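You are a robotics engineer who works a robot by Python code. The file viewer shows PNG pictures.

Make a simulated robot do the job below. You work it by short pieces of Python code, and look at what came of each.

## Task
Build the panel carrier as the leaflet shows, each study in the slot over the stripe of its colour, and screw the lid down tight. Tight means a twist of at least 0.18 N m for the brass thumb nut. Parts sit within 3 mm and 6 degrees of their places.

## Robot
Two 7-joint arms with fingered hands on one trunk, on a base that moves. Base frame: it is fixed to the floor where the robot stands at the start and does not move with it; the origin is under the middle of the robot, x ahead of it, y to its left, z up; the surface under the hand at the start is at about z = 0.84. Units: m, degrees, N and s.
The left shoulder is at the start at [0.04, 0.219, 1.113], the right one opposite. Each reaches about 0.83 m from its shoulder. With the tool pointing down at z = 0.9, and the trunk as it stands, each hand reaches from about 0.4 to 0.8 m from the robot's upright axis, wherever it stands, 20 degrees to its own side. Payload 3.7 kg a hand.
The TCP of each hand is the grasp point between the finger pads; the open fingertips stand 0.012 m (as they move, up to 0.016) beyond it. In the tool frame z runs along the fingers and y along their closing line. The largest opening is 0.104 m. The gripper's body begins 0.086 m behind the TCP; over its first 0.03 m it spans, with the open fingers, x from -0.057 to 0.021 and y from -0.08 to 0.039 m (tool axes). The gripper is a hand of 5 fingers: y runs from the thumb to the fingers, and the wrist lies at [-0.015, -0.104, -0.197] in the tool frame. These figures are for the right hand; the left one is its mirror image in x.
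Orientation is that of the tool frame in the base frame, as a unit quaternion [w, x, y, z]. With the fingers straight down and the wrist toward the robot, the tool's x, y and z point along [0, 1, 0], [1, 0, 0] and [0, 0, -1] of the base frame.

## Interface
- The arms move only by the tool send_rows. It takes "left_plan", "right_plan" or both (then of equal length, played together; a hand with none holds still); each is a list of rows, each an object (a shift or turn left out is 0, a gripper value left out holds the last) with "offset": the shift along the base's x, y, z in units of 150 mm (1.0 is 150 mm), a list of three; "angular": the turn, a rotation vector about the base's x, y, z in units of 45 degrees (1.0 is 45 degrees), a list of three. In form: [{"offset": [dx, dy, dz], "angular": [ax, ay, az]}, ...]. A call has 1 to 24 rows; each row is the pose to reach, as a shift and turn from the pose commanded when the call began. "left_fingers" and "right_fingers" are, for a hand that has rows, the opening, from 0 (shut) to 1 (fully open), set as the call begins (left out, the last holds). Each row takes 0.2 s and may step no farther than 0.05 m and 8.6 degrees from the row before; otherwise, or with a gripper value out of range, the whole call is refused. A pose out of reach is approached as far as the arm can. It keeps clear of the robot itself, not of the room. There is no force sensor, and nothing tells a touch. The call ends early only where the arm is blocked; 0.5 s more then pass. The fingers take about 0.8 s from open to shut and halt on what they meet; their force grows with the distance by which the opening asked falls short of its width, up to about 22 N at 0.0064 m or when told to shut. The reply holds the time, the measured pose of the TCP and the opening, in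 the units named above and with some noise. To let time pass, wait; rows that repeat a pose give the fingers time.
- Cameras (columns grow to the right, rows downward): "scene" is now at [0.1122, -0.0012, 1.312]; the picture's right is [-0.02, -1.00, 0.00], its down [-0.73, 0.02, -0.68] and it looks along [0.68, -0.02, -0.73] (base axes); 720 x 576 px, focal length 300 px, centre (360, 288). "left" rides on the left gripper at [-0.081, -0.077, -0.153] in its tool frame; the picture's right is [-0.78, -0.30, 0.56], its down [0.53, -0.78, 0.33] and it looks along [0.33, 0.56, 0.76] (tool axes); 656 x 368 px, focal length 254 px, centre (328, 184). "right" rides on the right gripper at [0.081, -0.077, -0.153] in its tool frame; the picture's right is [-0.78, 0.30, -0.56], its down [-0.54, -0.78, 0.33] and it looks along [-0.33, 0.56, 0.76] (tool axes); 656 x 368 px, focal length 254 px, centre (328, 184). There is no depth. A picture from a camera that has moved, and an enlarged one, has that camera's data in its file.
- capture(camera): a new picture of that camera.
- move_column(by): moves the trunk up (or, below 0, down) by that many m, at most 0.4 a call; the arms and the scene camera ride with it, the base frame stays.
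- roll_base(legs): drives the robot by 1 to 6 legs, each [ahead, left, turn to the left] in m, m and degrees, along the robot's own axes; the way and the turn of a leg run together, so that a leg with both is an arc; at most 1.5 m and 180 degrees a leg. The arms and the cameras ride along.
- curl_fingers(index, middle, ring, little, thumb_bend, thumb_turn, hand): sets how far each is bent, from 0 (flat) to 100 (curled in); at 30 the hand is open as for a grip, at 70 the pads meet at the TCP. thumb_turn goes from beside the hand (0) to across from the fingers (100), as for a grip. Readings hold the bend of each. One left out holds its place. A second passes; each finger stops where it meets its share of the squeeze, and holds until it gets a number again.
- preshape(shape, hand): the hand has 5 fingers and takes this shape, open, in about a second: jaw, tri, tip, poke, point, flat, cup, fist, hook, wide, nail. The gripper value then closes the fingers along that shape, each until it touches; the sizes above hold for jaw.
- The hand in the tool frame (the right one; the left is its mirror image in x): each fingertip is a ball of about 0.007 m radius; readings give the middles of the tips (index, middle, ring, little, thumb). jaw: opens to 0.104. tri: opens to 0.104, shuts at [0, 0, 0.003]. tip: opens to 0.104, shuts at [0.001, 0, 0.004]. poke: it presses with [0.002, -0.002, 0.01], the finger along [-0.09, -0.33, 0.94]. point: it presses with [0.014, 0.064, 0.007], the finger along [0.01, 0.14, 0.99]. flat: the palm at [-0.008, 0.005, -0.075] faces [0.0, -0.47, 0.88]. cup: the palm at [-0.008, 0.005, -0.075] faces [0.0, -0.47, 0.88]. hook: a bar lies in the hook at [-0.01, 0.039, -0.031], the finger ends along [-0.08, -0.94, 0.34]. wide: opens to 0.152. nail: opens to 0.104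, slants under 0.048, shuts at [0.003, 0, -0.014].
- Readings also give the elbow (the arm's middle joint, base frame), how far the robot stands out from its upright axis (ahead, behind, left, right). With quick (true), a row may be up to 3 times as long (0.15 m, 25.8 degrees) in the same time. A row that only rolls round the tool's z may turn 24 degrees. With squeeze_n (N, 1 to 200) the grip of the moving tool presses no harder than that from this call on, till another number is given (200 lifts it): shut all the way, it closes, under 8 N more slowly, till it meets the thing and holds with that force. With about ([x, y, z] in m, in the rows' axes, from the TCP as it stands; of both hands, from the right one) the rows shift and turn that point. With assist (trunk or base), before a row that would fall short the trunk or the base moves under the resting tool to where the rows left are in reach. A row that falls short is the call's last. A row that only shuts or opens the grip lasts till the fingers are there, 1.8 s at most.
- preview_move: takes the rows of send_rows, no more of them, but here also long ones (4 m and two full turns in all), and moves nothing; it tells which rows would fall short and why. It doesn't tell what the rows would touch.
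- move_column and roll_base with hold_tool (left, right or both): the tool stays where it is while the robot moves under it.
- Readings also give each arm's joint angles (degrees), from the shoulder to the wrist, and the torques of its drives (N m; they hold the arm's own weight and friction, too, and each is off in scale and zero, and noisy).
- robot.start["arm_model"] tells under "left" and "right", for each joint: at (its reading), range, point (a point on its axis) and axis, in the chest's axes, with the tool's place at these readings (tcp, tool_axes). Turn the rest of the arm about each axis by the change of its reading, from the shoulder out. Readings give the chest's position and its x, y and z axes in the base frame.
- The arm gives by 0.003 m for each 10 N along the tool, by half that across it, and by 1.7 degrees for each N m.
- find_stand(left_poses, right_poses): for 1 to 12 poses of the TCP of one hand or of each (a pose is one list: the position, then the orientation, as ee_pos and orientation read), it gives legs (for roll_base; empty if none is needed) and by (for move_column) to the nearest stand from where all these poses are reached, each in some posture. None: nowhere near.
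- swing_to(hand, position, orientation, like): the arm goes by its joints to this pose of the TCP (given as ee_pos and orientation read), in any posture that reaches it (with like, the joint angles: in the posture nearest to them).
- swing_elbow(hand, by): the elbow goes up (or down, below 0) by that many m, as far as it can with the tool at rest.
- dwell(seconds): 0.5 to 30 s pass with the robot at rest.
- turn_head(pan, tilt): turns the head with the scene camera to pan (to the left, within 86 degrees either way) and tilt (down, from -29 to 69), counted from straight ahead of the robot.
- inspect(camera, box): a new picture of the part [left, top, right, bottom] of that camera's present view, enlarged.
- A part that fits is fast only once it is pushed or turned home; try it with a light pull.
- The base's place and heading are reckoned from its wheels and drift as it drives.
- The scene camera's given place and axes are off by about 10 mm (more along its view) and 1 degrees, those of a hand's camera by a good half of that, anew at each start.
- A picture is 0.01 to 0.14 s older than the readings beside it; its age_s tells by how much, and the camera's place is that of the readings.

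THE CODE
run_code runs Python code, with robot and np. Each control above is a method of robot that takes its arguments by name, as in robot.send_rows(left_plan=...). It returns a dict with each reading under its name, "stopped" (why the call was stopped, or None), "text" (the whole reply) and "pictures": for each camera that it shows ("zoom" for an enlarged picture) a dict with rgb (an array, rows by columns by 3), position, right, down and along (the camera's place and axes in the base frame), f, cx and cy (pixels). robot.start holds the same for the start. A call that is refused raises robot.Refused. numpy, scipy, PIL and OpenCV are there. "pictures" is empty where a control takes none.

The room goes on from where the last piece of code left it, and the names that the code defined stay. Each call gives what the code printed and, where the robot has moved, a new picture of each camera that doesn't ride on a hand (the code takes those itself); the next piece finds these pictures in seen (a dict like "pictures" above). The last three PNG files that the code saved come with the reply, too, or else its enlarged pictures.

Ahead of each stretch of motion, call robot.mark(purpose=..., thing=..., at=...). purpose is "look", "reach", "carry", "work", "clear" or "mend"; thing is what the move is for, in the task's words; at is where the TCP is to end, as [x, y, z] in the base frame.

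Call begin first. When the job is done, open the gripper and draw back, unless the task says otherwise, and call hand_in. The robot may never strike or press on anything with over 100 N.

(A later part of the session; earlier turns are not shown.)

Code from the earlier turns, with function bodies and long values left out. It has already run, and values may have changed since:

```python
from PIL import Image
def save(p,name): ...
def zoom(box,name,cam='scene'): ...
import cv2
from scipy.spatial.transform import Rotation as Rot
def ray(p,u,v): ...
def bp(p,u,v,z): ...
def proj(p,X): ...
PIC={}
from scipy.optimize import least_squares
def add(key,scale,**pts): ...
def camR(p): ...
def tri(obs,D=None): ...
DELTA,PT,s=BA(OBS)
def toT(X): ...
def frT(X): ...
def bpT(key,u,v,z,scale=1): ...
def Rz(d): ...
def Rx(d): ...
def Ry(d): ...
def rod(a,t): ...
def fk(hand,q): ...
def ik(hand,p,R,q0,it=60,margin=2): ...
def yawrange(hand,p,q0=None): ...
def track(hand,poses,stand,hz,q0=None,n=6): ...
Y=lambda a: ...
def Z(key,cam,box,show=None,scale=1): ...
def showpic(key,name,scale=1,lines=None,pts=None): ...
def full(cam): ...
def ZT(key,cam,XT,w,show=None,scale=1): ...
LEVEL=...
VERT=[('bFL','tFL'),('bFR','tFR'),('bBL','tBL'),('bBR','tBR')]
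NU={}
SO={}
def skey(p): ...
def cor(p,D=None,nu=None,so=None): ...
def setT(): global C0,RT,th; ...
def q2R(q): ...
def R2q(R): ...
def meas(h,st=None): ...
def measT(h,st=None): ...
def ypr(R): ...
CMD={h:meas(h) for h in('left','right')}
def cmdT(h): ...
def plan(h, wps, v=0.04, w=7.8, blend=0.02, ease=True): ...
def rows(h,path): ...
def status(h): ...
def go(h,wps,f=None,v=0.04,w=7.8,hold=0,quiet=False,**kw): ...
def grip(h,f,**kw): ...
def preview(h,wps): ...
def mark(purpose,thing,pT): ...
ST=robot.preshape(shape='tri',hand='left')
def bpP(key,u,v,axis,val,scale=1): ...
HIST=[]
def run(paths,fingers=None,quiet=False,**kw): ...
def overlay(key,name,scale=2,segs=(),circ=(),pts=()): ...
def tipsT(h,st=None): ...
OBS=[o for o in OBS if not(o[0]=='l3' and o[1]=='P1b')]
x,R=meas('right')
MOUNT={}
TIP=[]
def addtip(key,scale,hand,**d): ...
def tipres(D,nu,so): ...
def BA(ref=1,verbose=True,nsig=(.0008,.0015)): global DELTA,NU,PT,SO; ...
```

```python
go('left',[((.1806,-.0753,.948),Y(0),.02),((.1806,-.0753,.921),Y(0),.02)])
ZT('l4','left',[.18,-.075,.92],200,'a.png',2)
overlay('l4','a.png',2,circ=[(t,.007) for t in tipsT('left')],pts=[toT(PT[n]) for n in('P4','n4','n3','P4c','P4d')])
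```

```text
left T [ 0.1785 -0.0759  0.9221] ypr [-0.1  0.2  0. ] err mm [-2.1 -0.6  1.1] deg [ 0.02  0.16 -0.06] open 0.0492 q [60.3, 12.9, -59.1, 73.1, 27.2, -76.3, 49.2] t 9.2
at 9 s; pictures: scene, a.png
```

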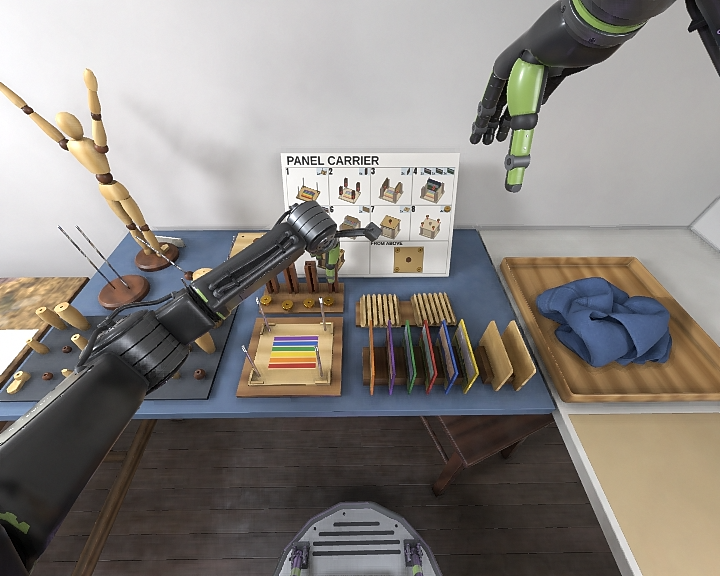

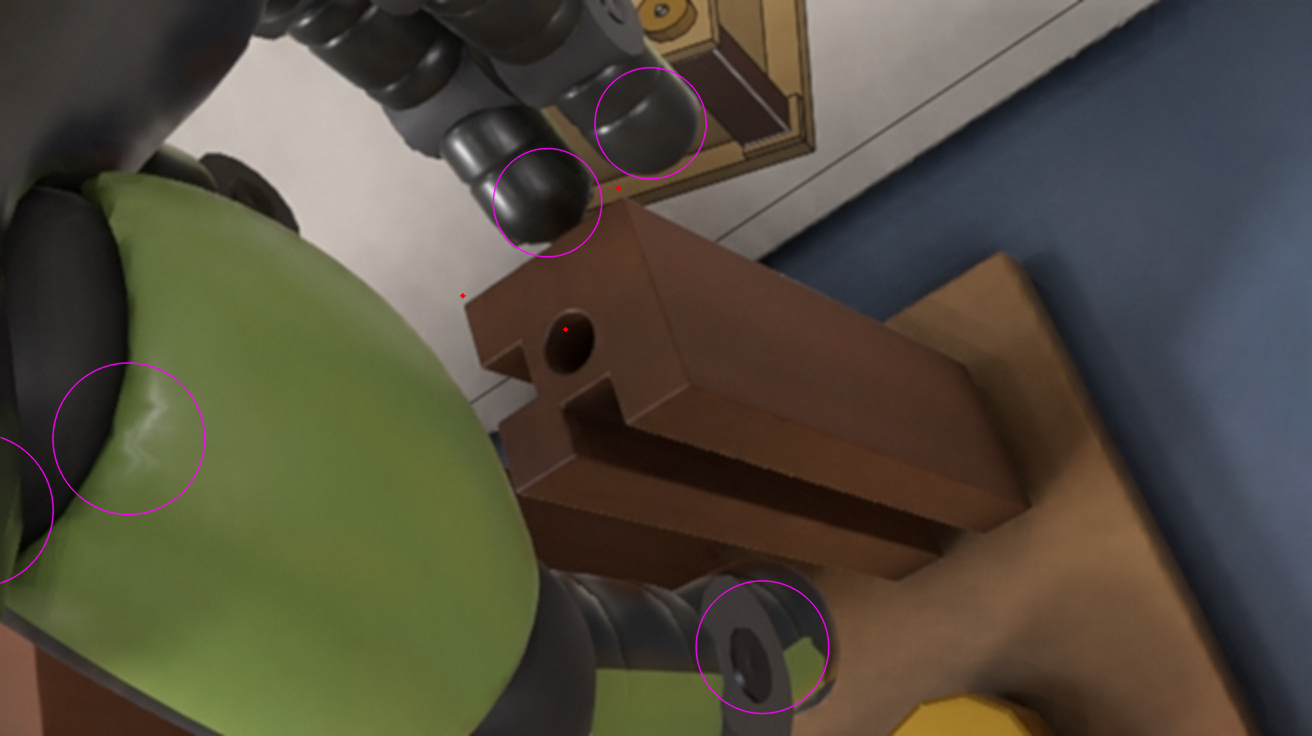

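```python
grip('left',0,squeeze_n=14); print(ST['left_fingertips'])
ZT('l5','left',[.18,-.075,.92],200,'c.png',2)
mark('carry','corner post',[.0543,.0622,.93])
go('left',[((.1806,-.0753,.95),Y(0),.03),((.175,-.07,1.03),Y(5)),((.0543,.0622,1.05),Y(90))])
print(ST['left_fingertips'],toT(ST['left_elbow']))
ZT('l6','left',[.054,.062,.99],240,'a.png',2)
ZT('s6','scene',[.054,.062,1.0],120,'b.png',1.5)
```

```text
left T [ 0.1785 -0.0758  0.9225] ypr [-0.1  0.2  0. ] err mm [-2.1 -0.5  1.5] deg [ 0.02  0.16 -0.06] open 0.0184 q [60.3, 12.9, -59.1, 73.1, 27.2, -76.3, 49.2] t 10.9
[[-0.009, 0.0156, 0.004], [0.0087, 0.015, 0.0039], [0.0248, -0.0063, -0.0555], [0.0378, -0.008, -0.0623], [0.0004, -0.0205, 0.0031]]
left T [0.0535 0.0621 1.0505] ypr [90.2  0.1  0.1] err mm [-0.8 -0.1  0.5] deg [-0.1   0.13  0.15] open 0.0143 q [102.3, 24.6, -102.9, 88.8, 83.5, -115.2, 149.4] t 14.6
[[-0.0088, 0.0123, 0.0041], [0.0095, 0.0126, 0.0028], [0.0253, -0.0042, -0.0656], [0.0374, -0.0051, -0.0708], [-0.0009, -0.015, 0.003]] [-0.1181  0.2071  1.2827]
at 15 s; pictures: scene, c.png, a.png, b.png
```

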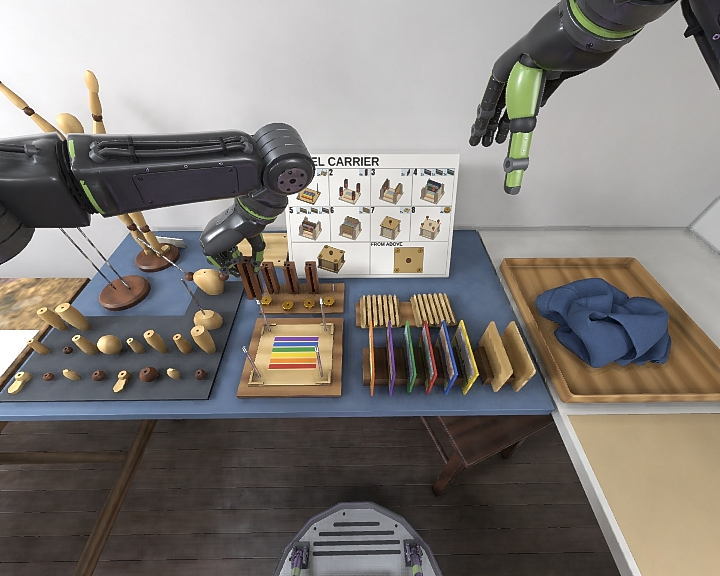

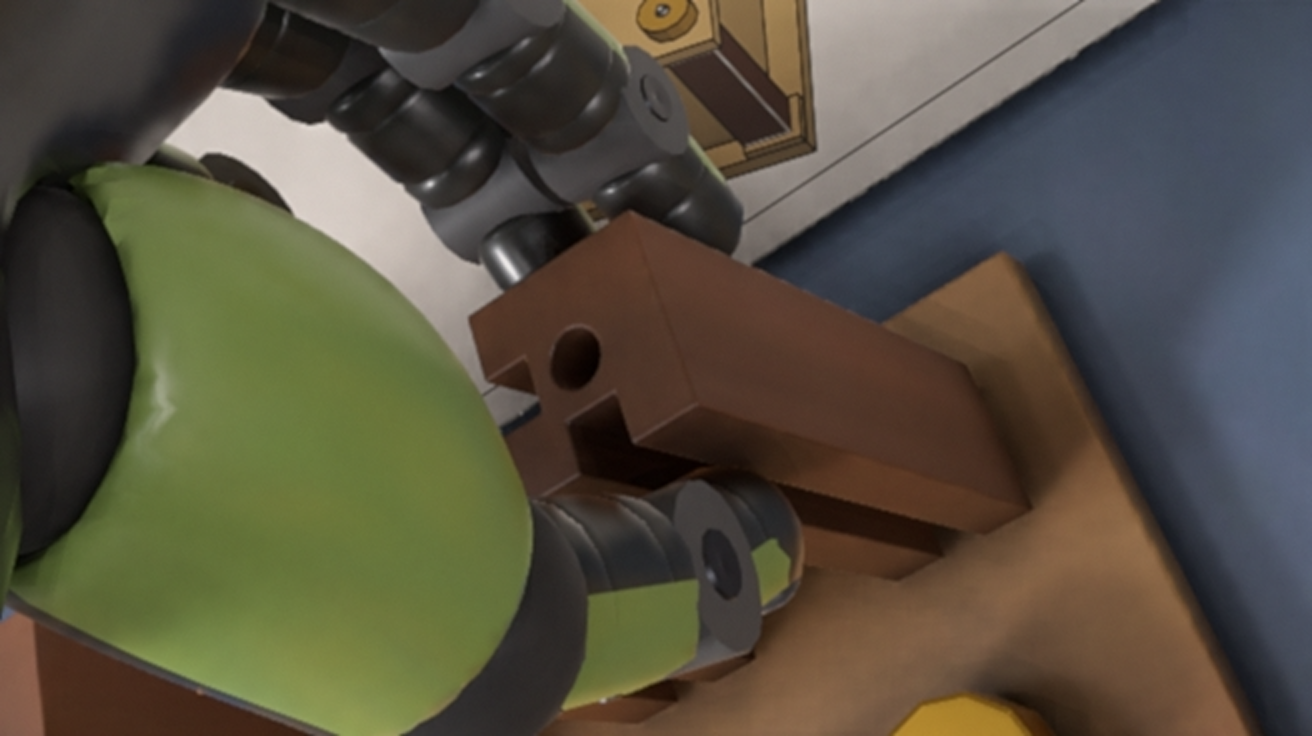

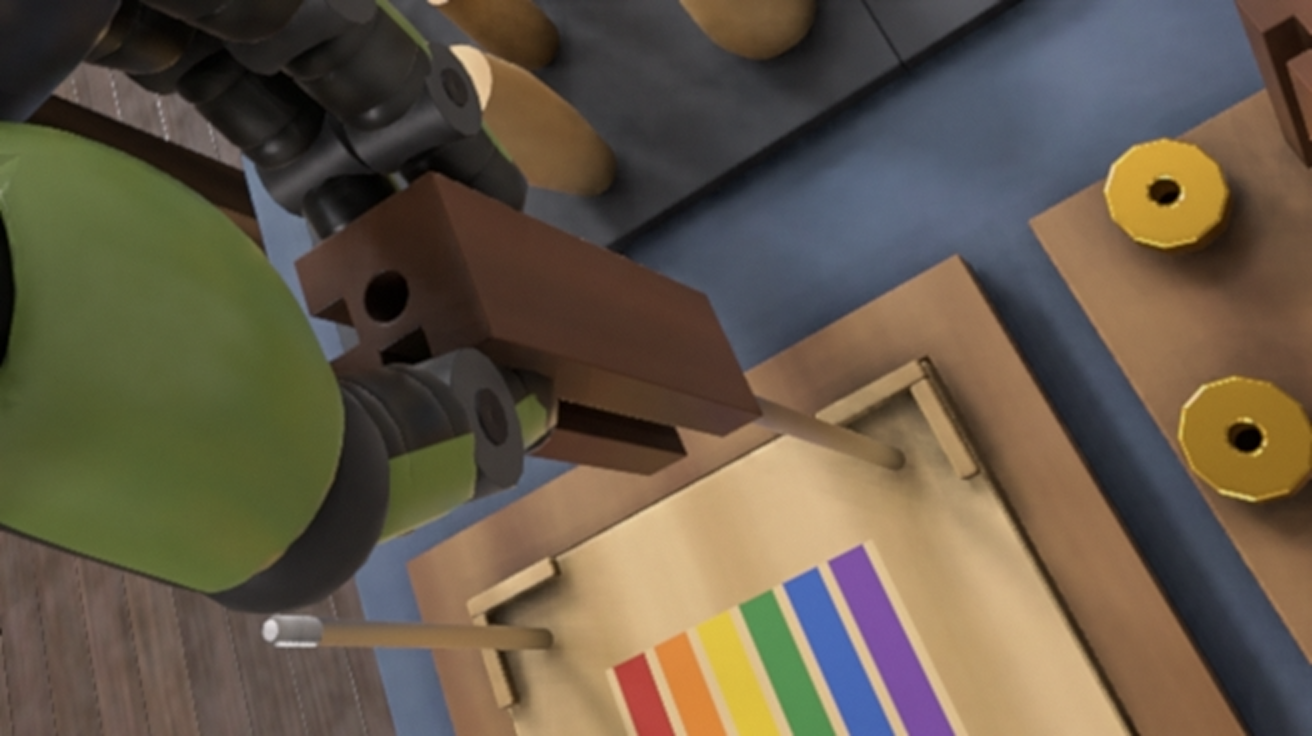

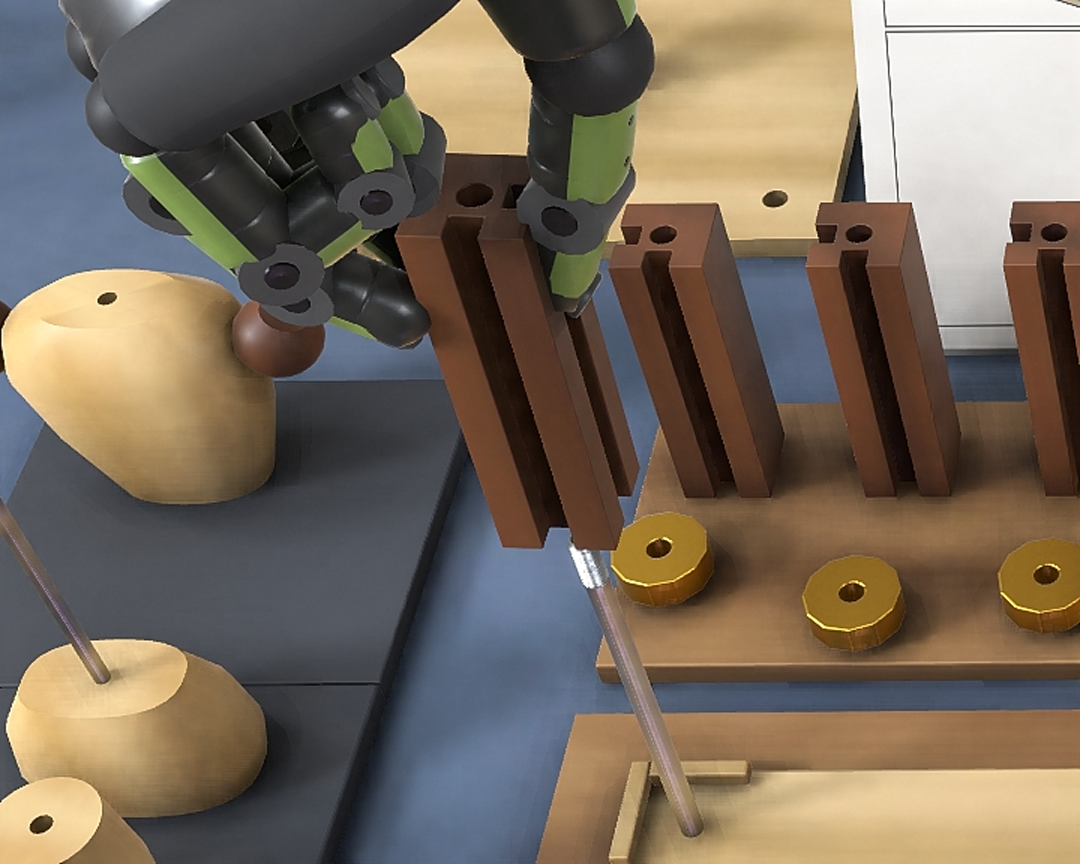

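```python
add('l6',2,n1=(1164,191),n2=(1246,437),pbFL=(1029,220),fBL=(958,255),pFL=(864,545),rNL=(612,668),bBL=(895,459),bFL=(544,639),tFL=(270,630))
add('s6',1.5,P1=(663,234),P2=(859,233),P3=(1055,232),n1=(658,547),n2=(852,591),n3=(1046,574),lidFR=(775,199),pbFL=(596,666),fBL=(575,715),bBL=(692,829))
BA();setT()
for n in('P1','bBL','tBL','tFL','tFR','tBR'): print(n,toT(PT[n]))
status('left')
def postpts(hw=.0115,L=.091):
    d=dict(h=(0,0,L),hb=(0,0,0))
    for n,(sx,sy) in dict(a=(-1,1),b=(-1,-1),c=(1,-1),d=(1,1)).items(): d[n]=(sx*hw,sy*hw,L); d[n+'b']=(sx*hw,sy*hw,0)
    return {k:np.array(v) for k,v in d.items()}
def fitpose(model,obs,p0,R0,extra=(),prior=None):
    # obs: {key:(scale,{name:(u,v)})}; model(extra)->dict
    Cs={k:cor(PIC[k]) for k in obs}
    def f(x):
        M=model(*(x[6:]*.001)); R=Rot.from_rotvec(x[3:6]*.01).as_matrix()@R0; r=[]
        for k,(s,d) in obs.items():
            for n,uv in d.items(): r+=list(proj(Cs[k],frT(p0+x[:3]*.001+R@M[n]))-np.array(uv)/s)
        if prior is not None: r+=list(x[:6]/np.array(prior)*.6)
        return np.array(r)
    s=least_squares(f,np.r_[np.zeros(6),np.array(extra)*1000],loss='soft_l1'); x=s.x
    sd=np.sqrt(np.diag(np.linalg.inv(s.jac.T@s.jac)))*.7
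    p=p0+x[:3]*.001; R=Rot.from_rotvec(x[3:6]*.01).as_matrix()@R0
    print('fit p',p,'rot xyz deg vs nominal',np.degrees(x[3:6]*.01).round(2),'extra',x[6:].round(2),'sd mm',sd[:3].round(2),'deg',np.degrees(sd[3:6]*.01).round(2)); print(' res',s.fun.round(1))
    return p,R
p,R=fitpose(postpts,{'l6':(2,dict(c=(434,172),d=(296,262),b=(492,334),h=(386,296),cb=(707,294),bb=(760,416),ab=(648,474))),'s6':(1.5,dict(d=(396,234),a=(527,238),h=(475,195),db=(503,547),ab=(616,550),bb=(639,470)))},np.array([.054,.062,.975]),Rz(90),extra=(.0115,.091))
```

```text
l1_base 0.70 [('cbBL', [1.6, -2.6]), ('cbFL', [3.2, 0.3])]; l3 0.45 ; l6 1.14 ; l_base 0.53 ; l_post 0.62 [('P1a', [2.5, 1.9])]; l_rack 0.60 ; r1_rack 0.85 [('pbFR', [0.1, 3.8]), ('c2r7n', [-2.8, 0.4])]; r_base 0.55 ; r_rack 0.49 ; s1_base 0.52 ; s3 0.22 ; s6 0.19 ; s_base 0.61 ; s_post 0.37 ; s_rack 0.69 [('rkFLt', [-0.7, 3.1])]; 
scene [  2.4  -1.5   8.9  -9.5  -3.5 -10.9] [1.3 0.9 0.9 1.4 1.9 1.8]
left [ 1.2  4.5 -5.6  7.8 -0.1 11. ] [0.6 0.5 0.8 1.7 1.6 1.8]
right [ 3.8  0.5 -2.9 12.   3.9 -0.4] [0.7 0.6 1.1 2.2 2.  2. ]
tips [-0.  -0.7  0.3  0.7 -1.2  0.6 -0.1  0.4 -1.1 -0.2 -0.6  0.4  0.8 -1.4  1.  -0.   0.6 -0.2  1.1 -0.6 -0.4 -0.1 -0.1 -1.1]
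stands {0: array([0.0016, 0.0006, 0.0051])} sd of bFL [0.6245 0.7015 1.1802]
T [0.4995 0.2355 0.    ] 15.58192958508955
P1 [0.1803 0.0753 0.9385]
bBL [0.0542 0.0622 0.855 ]
tBL [0.0543 0.062  0.967 ]
tFL [-0.054   0.0619  0.967 ]
tFR [-0.0541 -0.0622  0.967 ]
tBR [ 0.0539 -0.0621  0.9671]
left T [0.0546 0.0623 1.0505] ypr [90.2  0.1  0.1] err mm [-0.8 -0.1  0.5] deg [-0.1   0.13  0.15] open 0.0143 q [102.3, 24.6, -102.9, 88.8, 83.5, -115.2, 149.4] t 14.6
fit p [0.0541 0.0613 0.9773] rot xyz deg vs nominal [ 2.53  1.03 -0.59] extra [11.73 89.56] sd mm [0.15 0.12 0.22] deg [0.1  0.11 0.31]
 res [-1.3 -0.1 -0.3 -0.8 -0.   0.3  1.1 -0.3 -0.8  0.4  1.1 -0.3  0.1  0.6  1.   0.1 -1.9  0.3  1.3 -0.2  0.   0.1 -0.6  0.3  0.  -0.6]
at 15 s; pictures: none, as the robot has not moved
```

```python
def hold(h,p,R):
    c,Rc=cmdT(h); return (h,Rc.T@(np.array(p)-c),Rc.T@R)
def tcp(H,p,R,v=None):
    Rt=R@H[2].T; w=(np.array(p)-Rt@H[1],Rt)
    return w if v is None else w+(v,)
RX,RY=.0541,.0621; ZP=.855; ZR=.967
H=hold('left',p,R); print(H)
go('left',[tcp(H,(RX,RY,ZR+.004),Rz(90),.004),tcp(H,(RX,RY,ZR-.015),Rz(90),.005)],w=1.5)
Z('l7','left',[290,170,530,305],'a.png',2)
ZT('s7','scene',[.054,.062,.98],120,'b.png',1.5)
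def postsegs(p,R,hw=.0117,L=.0896):
    M=postpts(hw,L); X=lambda n:np.array(p)+R@M[n]
    return [(X(a),X(b)) for a,b in[('a','b'),('b','c'),('c','d'),('d','a'),('ab','bb'),('bb','cb'),('cb','db'),('db','ab'),('a','ab'),('b','bb'),('c','cb'),('d','db')]]
overlay('l7','a.png',2,segs=postsegs((RX,RY,ZR-.015),Rz(90)));overlay('s7','b.png',1.5,segs=postsegs((RX,RY,ZR-.015),Rz(90)))
```

```text
('left', array([ 0.0014, -0.0011,  0.0727]), array([[-0.0108,  0.9998, -0.0178],
       [ 0.999 ,  0.01  , -0.0442],
       [-0.044 , -0.0183, -0.9989]]))
left T [0.0536 0.0655 1.0249] ypr [90.5  2.3 -0.7] err mm [-0.6 -0.9  0.3] deg [ 0.23  0.31 -0.09] open 0.0142 q [107.7, 24.1, -114.4, 90.4, 89.5, -103.9, 151.6] t 17.0
at 17 s; pictures: scene, a.png, b.png
```

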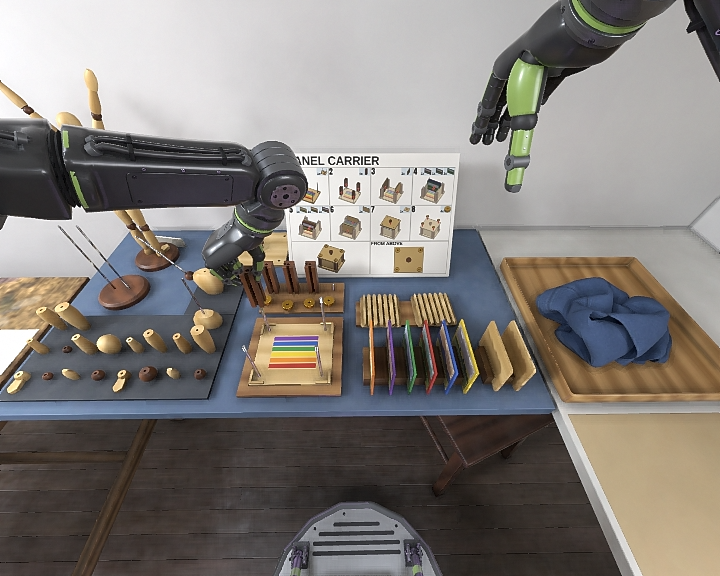

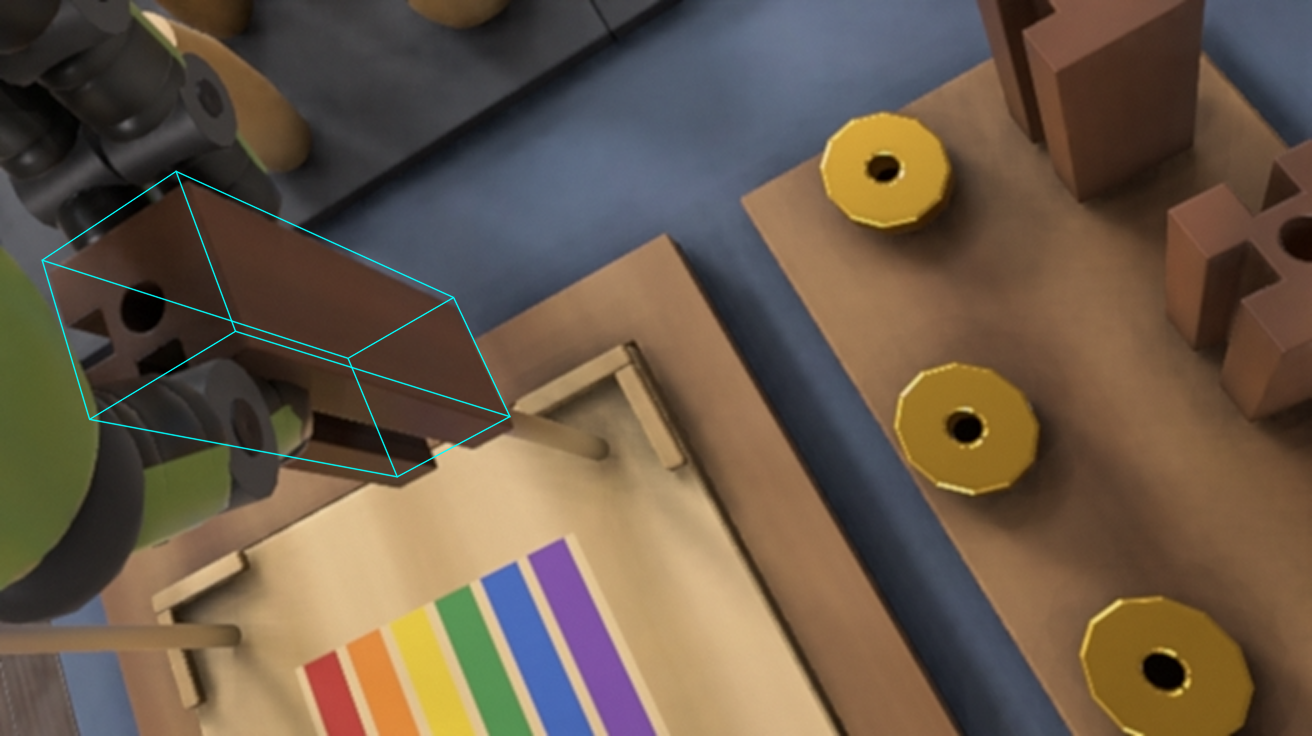

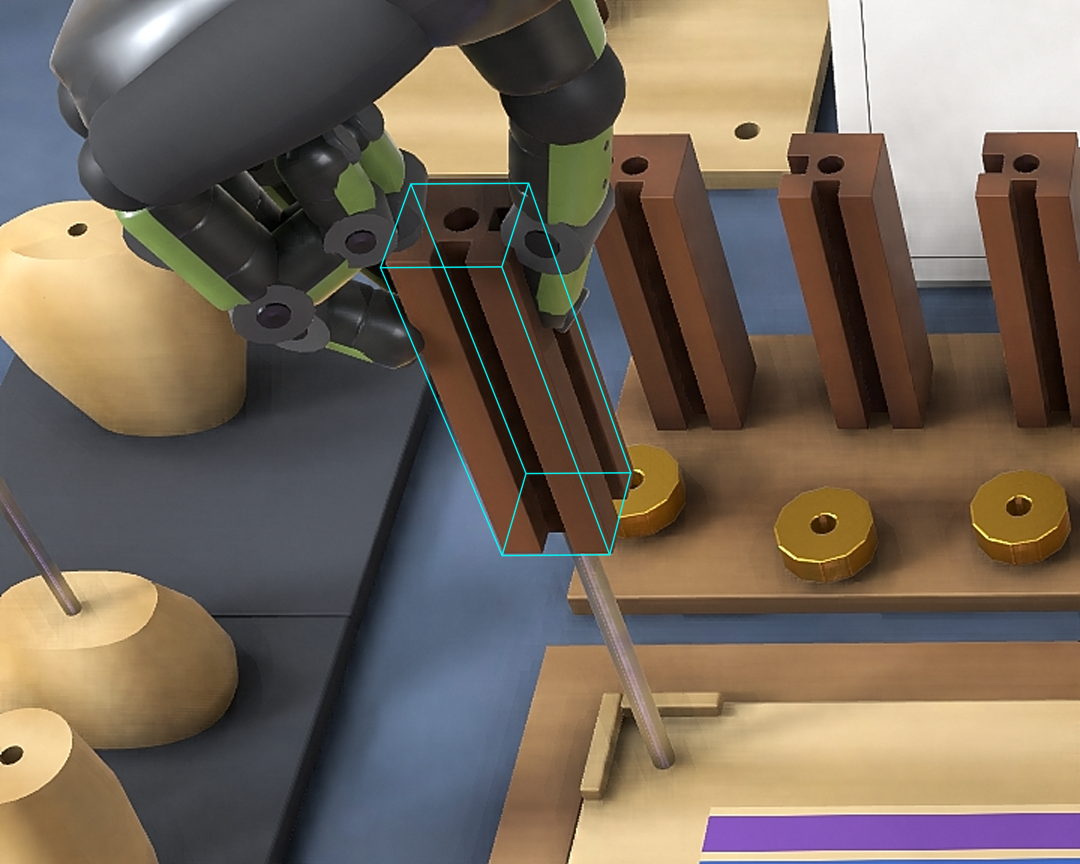

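```python
go('left',[tcp(H,(RX,RY,ZP+.012),Rz(90),.02),tcp(H,(RX,RY,ZP-.0005),Rz(90),.006)])
Z('l8','left',[290,170,530,305],'a.png',2)
ZT('s8','scene',[.054,.062,.9],120,'b.png',1.5)
```

```text
left T [0.0519 0.0645 0.928 ] ypr [90.4  2.3 -0.7] err mm [-2.2 -1.9  0.9] deg [ 0.23  0.3  -0.2 ] open 0.0117 q [97.8, 22.0, -118.5, 88.2, 83.0, -96.0, 156.0] t 18.9
at 19 s; pictures: scene, a.png, b.png
```

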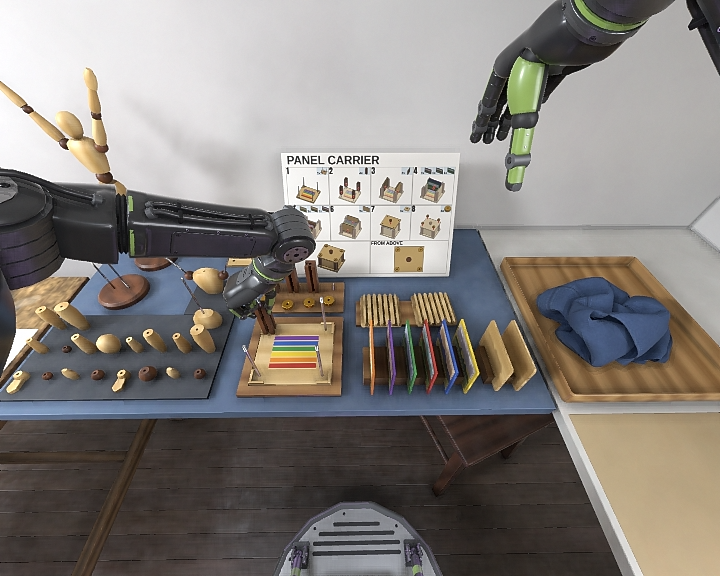

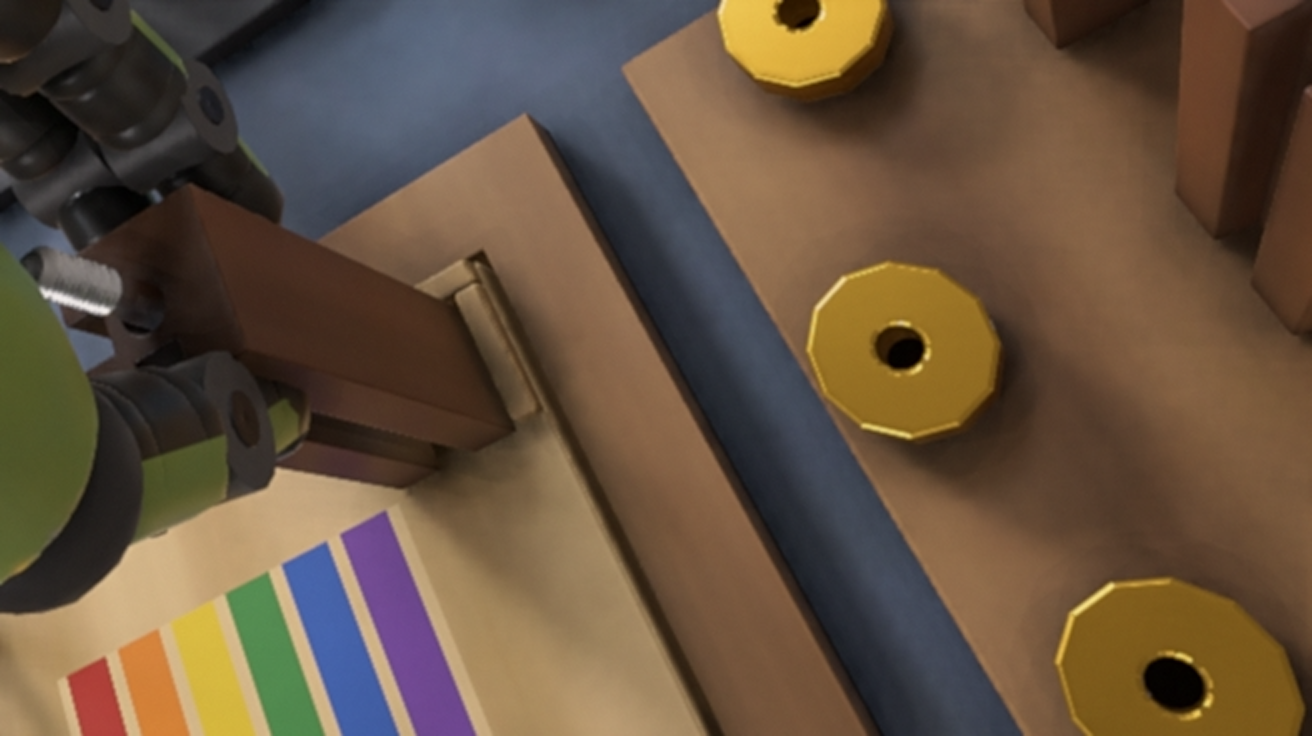

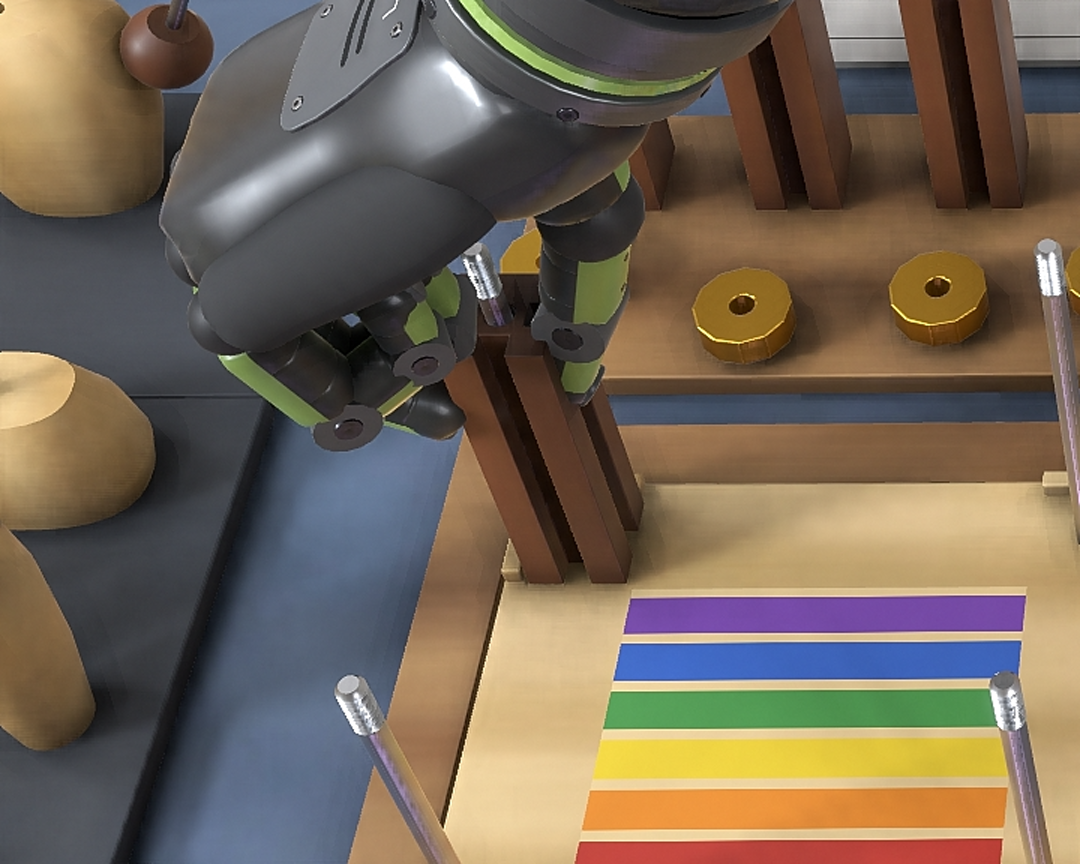

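```python
def recal(h):
    global HIST
    L=[x for x in HIST if x[0]==h]; e=np.mean([x[1] for x in L],0); a=np.mean([x[2] for x in L],0)
    CMD[h]=(CMD[h][0]+e,Rot.from_rotvec(a).as_matrix()@CMD[h][1]); print('recal',h,len(L),(e*1000).round(2),np.degrees(a).round(2))
    HIST=[x for x in HIST if x[0]!=h]+[(h,x[1]-e,x[2]-a,x[3]) for x in L]
recal('left'); recal('right')
mark('clear','corner post',[.054,.066,.995])
grip('left',.48); c,Rc=cmdT('left')
PP={n:toT(PT[n]) for n in('P1','P2','P3','P4')}; print(PP)
mark('reach','corner post',[PP['P3'][0],PP['P3'][1],.922])
go('left',[(c+[0,0,.065],None,.03),((.10,.02,1.01),Y(45)),((PP['P3'][0],PP['P3'][1],.97),Y(0)),((PP['P3'][0],PP['P3'][1],.922),Y(0),.02)])
ZT('l9','left',[.18,-.025,.92],200,'a.png',2)
overlay('l9','a.png',2,circ=[(t,.007) for t in tipsT('left')],segs=postsegs(PP['P3']-[0,0,.0896],np.eye(3)))
ZT('s9','scene',[.054,.062,.9],120,'b.png',1.5)
overlay('s9','b.png',1.5,segs=postsegs((RX,RY,ZP),Rz(90)))
```

```text
recal left 6 [-1.16 -1.01  0.83] [ 0.01  0.21 -0.03]
recal right 6 [ 1.   -1.75  0.5 ] [ 0.09 -0.07 -0.08]
left T [0.0518 0.0649 0.9269] ypr [90.4  2.3 -0.7] err mm [-0.9 -0.9 -1. ] deg [ 0.16  0.1  -0.17] open 0.0508 q [97.7, 22.0, -118.6, 88.1, 83.0, -96.0, 156.0] t 20.5
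{'P1': array([0.1803, 0.0753, 0.9385]), 'P2': array([0.1806, 0.0252, 0.9383]), 'P3': array([ 0.1806, -0.025 ,  0.9384]), 'P4': array([ 0.1803, -0.0751,  0.9384])}
left T [ 0.1795 -0.0265  0.9216] ypr [-0.1 -0.1 -0.1] err mm [-1.1 -1.5 -0.4] deg [-0.09 -0.07 -0.06] open 0.0507 q [95.2, 21.4, -118.4, 77.8, 61.1, -48.3, 75.5] t 24.7
at 25 s; pictures: scene, a.png, b.png
```

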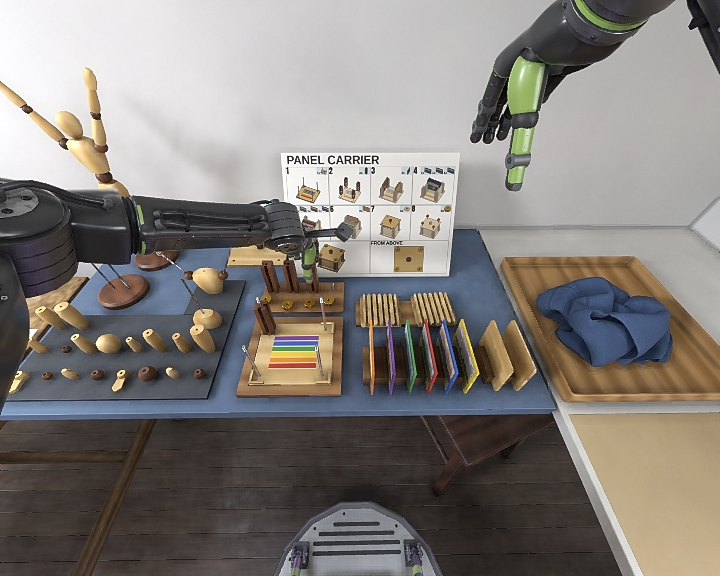

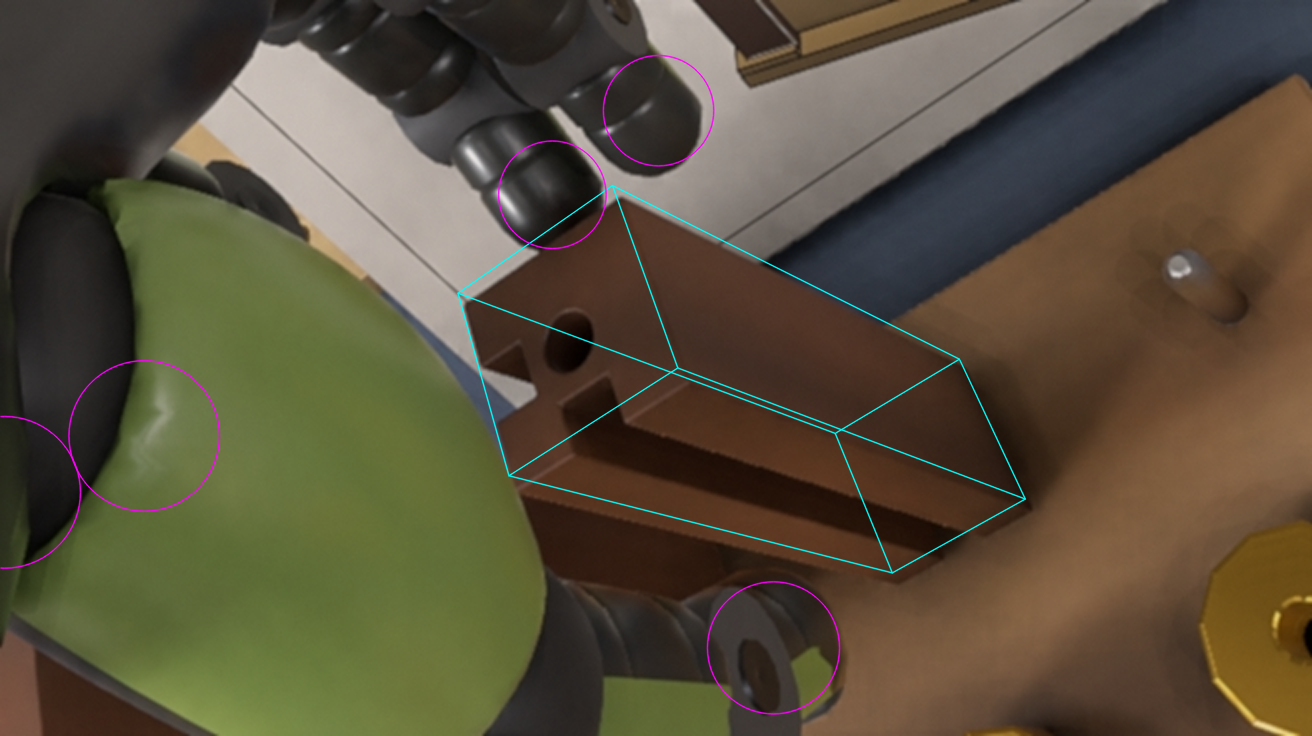

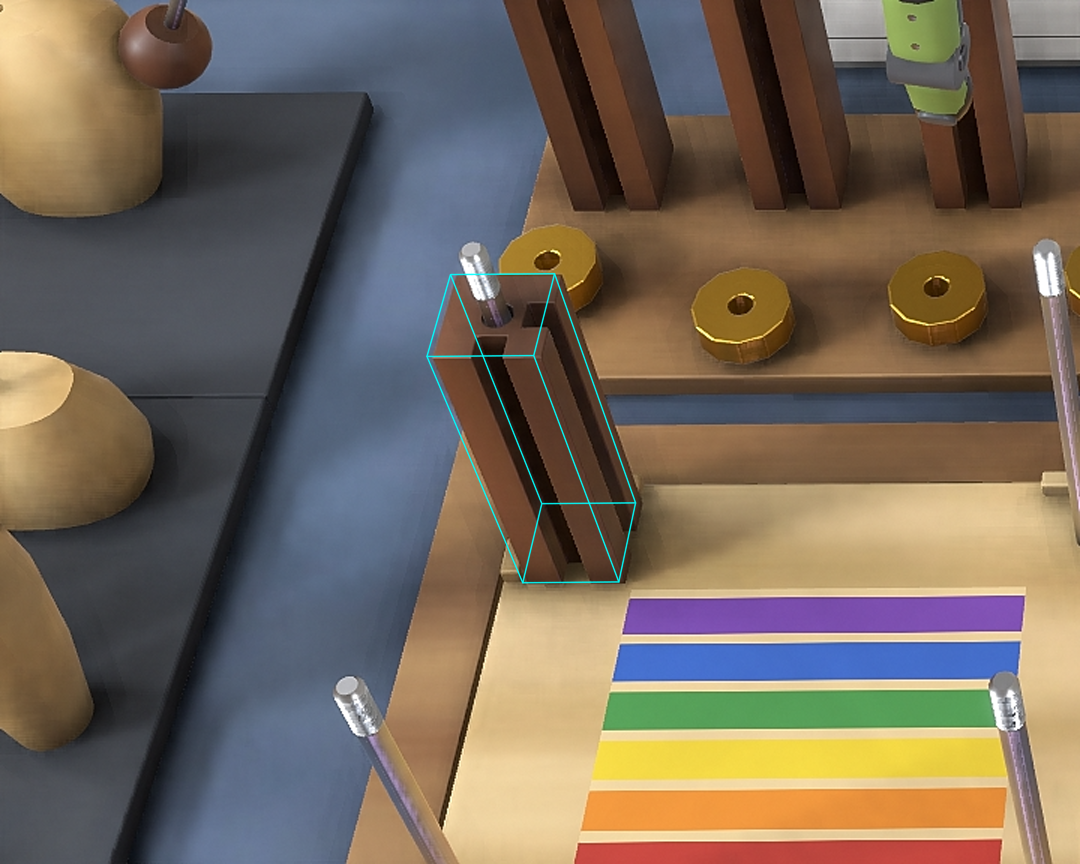

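```python
grip('left',0,squeeze_n=12)
c,_=cmdT('left')
mark('carry','corner post',[-RX,-RY,.93])
go('left',[(c+[0,0,.032],None,.02),(c+[-.02,-.003,.125],Y(-8)),tcp(H,(-RX,-RY,ZR+.008),Rz(-90))])
print(ST['left_fingertips'])
Z('l10','left',[270,150,560,313],'a.png',2)
ZT('s10','scene',[-RX,-RY,.98],120,'b.png',1.5)
```

```text
left T [ 0.1805 -0.0257  0.9208] ypr [-0.1 -0.1 -0.1] err mm [-0.  -0.7 -1.2] deg [-0.09 -0.07 -0.06] open 0.0183 q [95.3, 21.4, -118.3, 77.7, 61.1, -48.3, 75.5] t 26.4
left T [-0.0537 -0.0659  1.0469] ypr [-89.2   2.6  -1.4] err mm [ 0.4  0.5 -0.7] deg [0.09 0.34 0.28] open 0.0163 q [102.6, 42.6, -100.0, 111.8, 113.8, -54.1, -26.5] t 30.1
[[-0.0094, 0.0129, 0.004], [0.0077, 0.0113, 0.0024], [0.0257, -0.0043, -0.066], [0.0376, -0.0062, -0.0714], [0.0001, -0.0155, 0.0012]]
at 30 s; pictures: scene, a.png, b.png
```

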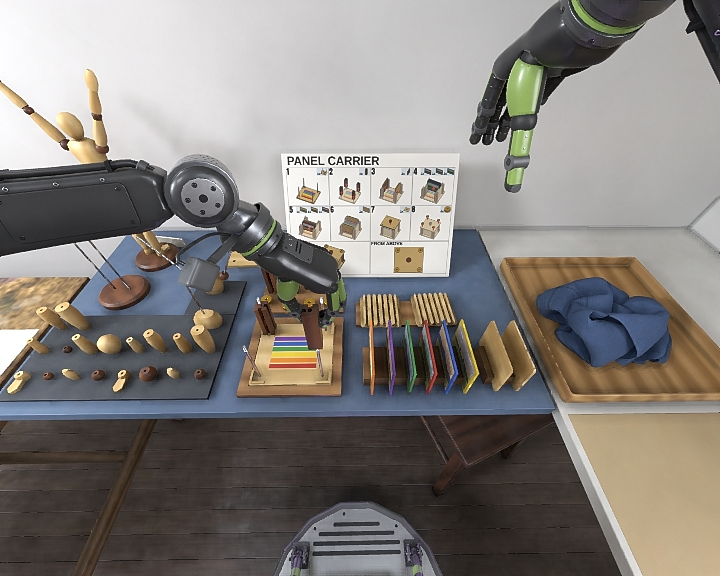

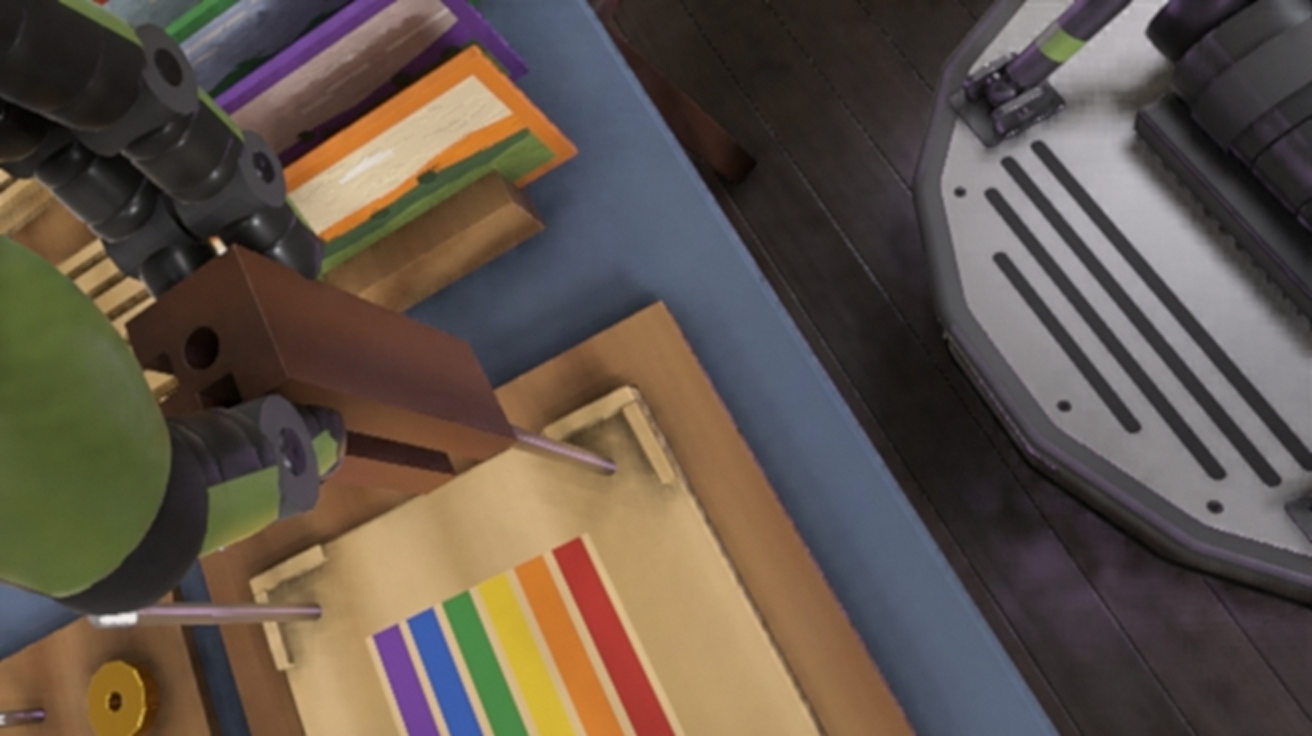

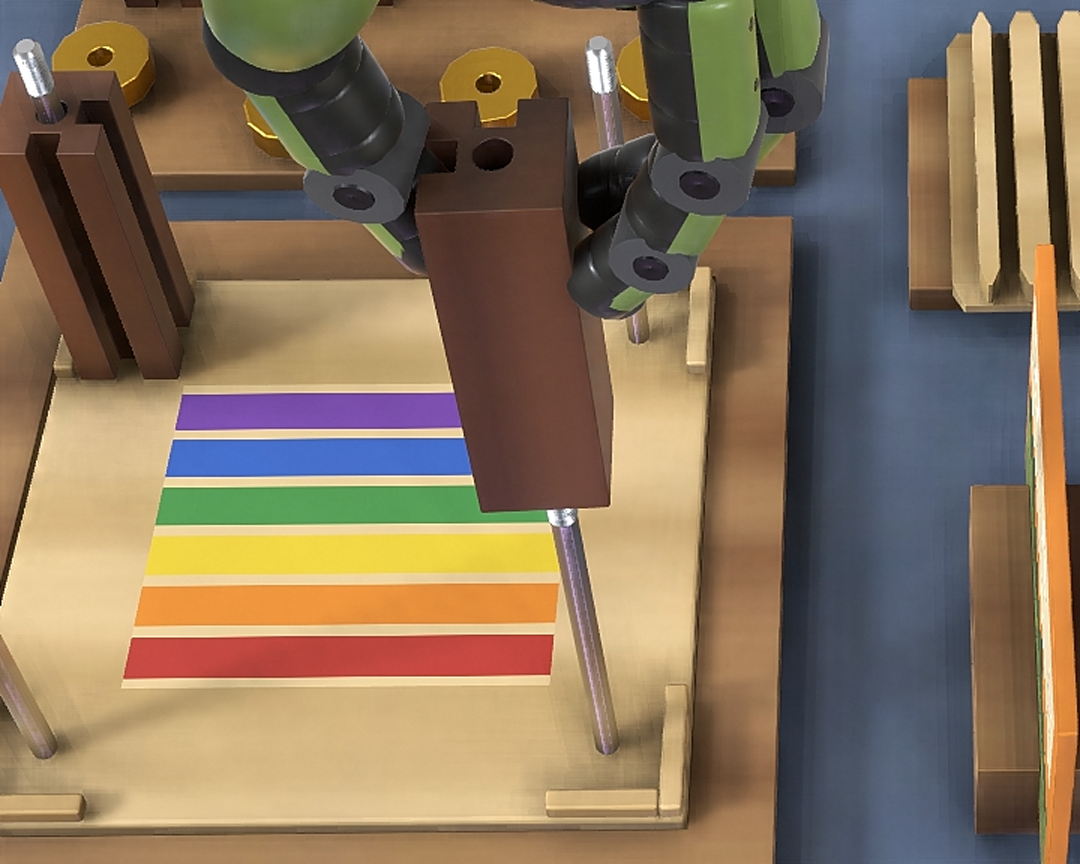

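```python
add('l10',2,rNR=(582,537),pFR=(374,635),bFR=(612,467),bBR=(317,612),n4=(115,701))
add('s10',1.5,pFL=(182,394),rNL=(123,679),rNR=(550,676),bFR=(607,747),bBR=(638,337),bFL=(45,751),tBR=(598,43),tBL=(26,46),n1=(100,56),n3=(489,82),fBR=(793,216),cbBL=(908,79),c1r1f=(981,12),oF=(1044,245))
BA();setT()
for n in('bBL','tBL','tFL','tFR','tBR'): print(n,toT(PT[n]))
PM=lambda:postpts(.01175,.0898)
p,R=fitpose(PM,{'l10':(2,dict(c=(236,244),d=(126,324),b=(285,377),h=(201,348),cb=(468,341),bb=(518,441),ab=(426,494))),'s10':(1.5,dict(b=(416,212),c=(563,208),d=(568,98),a=(428,102),h=(492,154),bb=(481,512),cb=(609,506),db=(613,424)))},np.array([-RX,-RY,.975]),Rz(-90))
print(hold('left',p,R))
```

```text
l10 0.54 ; l1_base 0.69 [('cbBL', [1.3, -2.5]), ('cbFL', [3.0, 0.3])]; l3 0.47 ; l6 0.34 ; l_base 0.54 ; l_post 0.62 [('P1a', [2.5, 1.9])]; l_rack 0.63 ; r1_rack 0.86 [('pbFR', [0.1, 3.7]), ('c2r7n', [-2.8, 0.4])]; r_base 0.45 ; r_rack 0.49 ; s10 0.82 ; s1_base 0.52 ; s3 0.23 ; s6 0.18 ; s_base 0.65 ; s_post 0.38 ; s_rack 0.70 [('rkFLt', [-0.8, 3.0])]; 
scene [  2.2  -1.3   8.1  -9.2  -3.2 -11.1] [1.2 0.9 0.9 1.4 1.8 1.6]
left [ 1.1  4.9 -6.1  7.4 -0.4 10.7] [0.5 0.5 0.8 1.6 1.6 1.7]
right [ 3.6  0.7 -3.7 12.8  4.7 -1.1] [0.7 0.6 1.1 2.1 2.  1.9]
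tips [ 0.1 -1.2  0.5  0.1 -1.2  0.2  0.   0.3 -1.1 -0.2 -0.6  0.3  0.9 -1.8  0.8  0.   0.4 -0.1  0.9 -0.6 -0.4 -0.3 -0.1 -1.2]
stands {0: array([ 0.0015, -0.0001,  0.0055])} sd of bFL [0.525  0.5603 1.1468]
T [0.4987 0.235  0.    ] 15.582613135472002
bBL [0.0543 0.0623 0.8554]
tBL [0.0544 0.062  0.9674]
tFL [-0.0541  0.0618  0.9675]
tFR [-0.0542 -0.0621  0.9674]
tBR [ 0.0539 -0.0621  0.9675]
fit p [-0.0544 -0.0615  0.9751] rot xyz deg vs nominal [0.12 1.18 2.01] extra [] sd mm [0.17 0.11 0.19] deg [0.08 0.11 0.25]
 res [ -0.2   0.4  -0.   -0.8   2.3   0.1   1.1   0.1   0.9   0.8   1.1  -0.1   0.8   0.1  -0.1   0.4  -0.5  -0.4   0.6  -1.   -0.2  -0.5   1.2  -0.4
   0.5  -0.2  -0.    0.5   0.2 -15.7]
('left', array([ 0.0002, -0.0014,  0.0726]), array([[ 0.0243,  0.9997,  0.0028],
       [ 0.9988, -0.0241, -0.0423],
       [-0.0422,  0.0038, -0.9991]]))
at 30 s; pictures: none, as the robot has not moved
```

```python
ZP=.8554;ZR=.9675
H=hold('left',p,R)
go('left',[tcp(H,(-RX,-RY,ZR+.003),Rz(-90),.003),tcp(H,(-RX,-RY,ZR-.012),Rz(-90),.005)],w=1.5)
Z('l11','left',[270,150,560,313],'a.png',2)
a,b=[cv2.cvtColor(PIC[k]['rgb'].astype('uint8'),cv2.COLOR_RGB2GRAY) for k in('l10','l11')]
ZT('s11','scene',[-RX,-RY,.96],120,'b.png',1.5)
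overlay('s11','b.png',1.5,segs=postsegs((-RX,-RY,ZR-.012),Rz(-90)))
```

```text
left T [-0.0526 -0.0677  1.0287] ypr [-91.3   2.6  -0.3] err mm [ 2.  -1.1  0.7] deg [0.16 0.41 0.06] open 0.0162 q [100.2, 42.4, -100.6, 112.1, 111.6, -52.6, -28.7] t 31.6
at 32 s; pictures: scene, a.png, b.png
```

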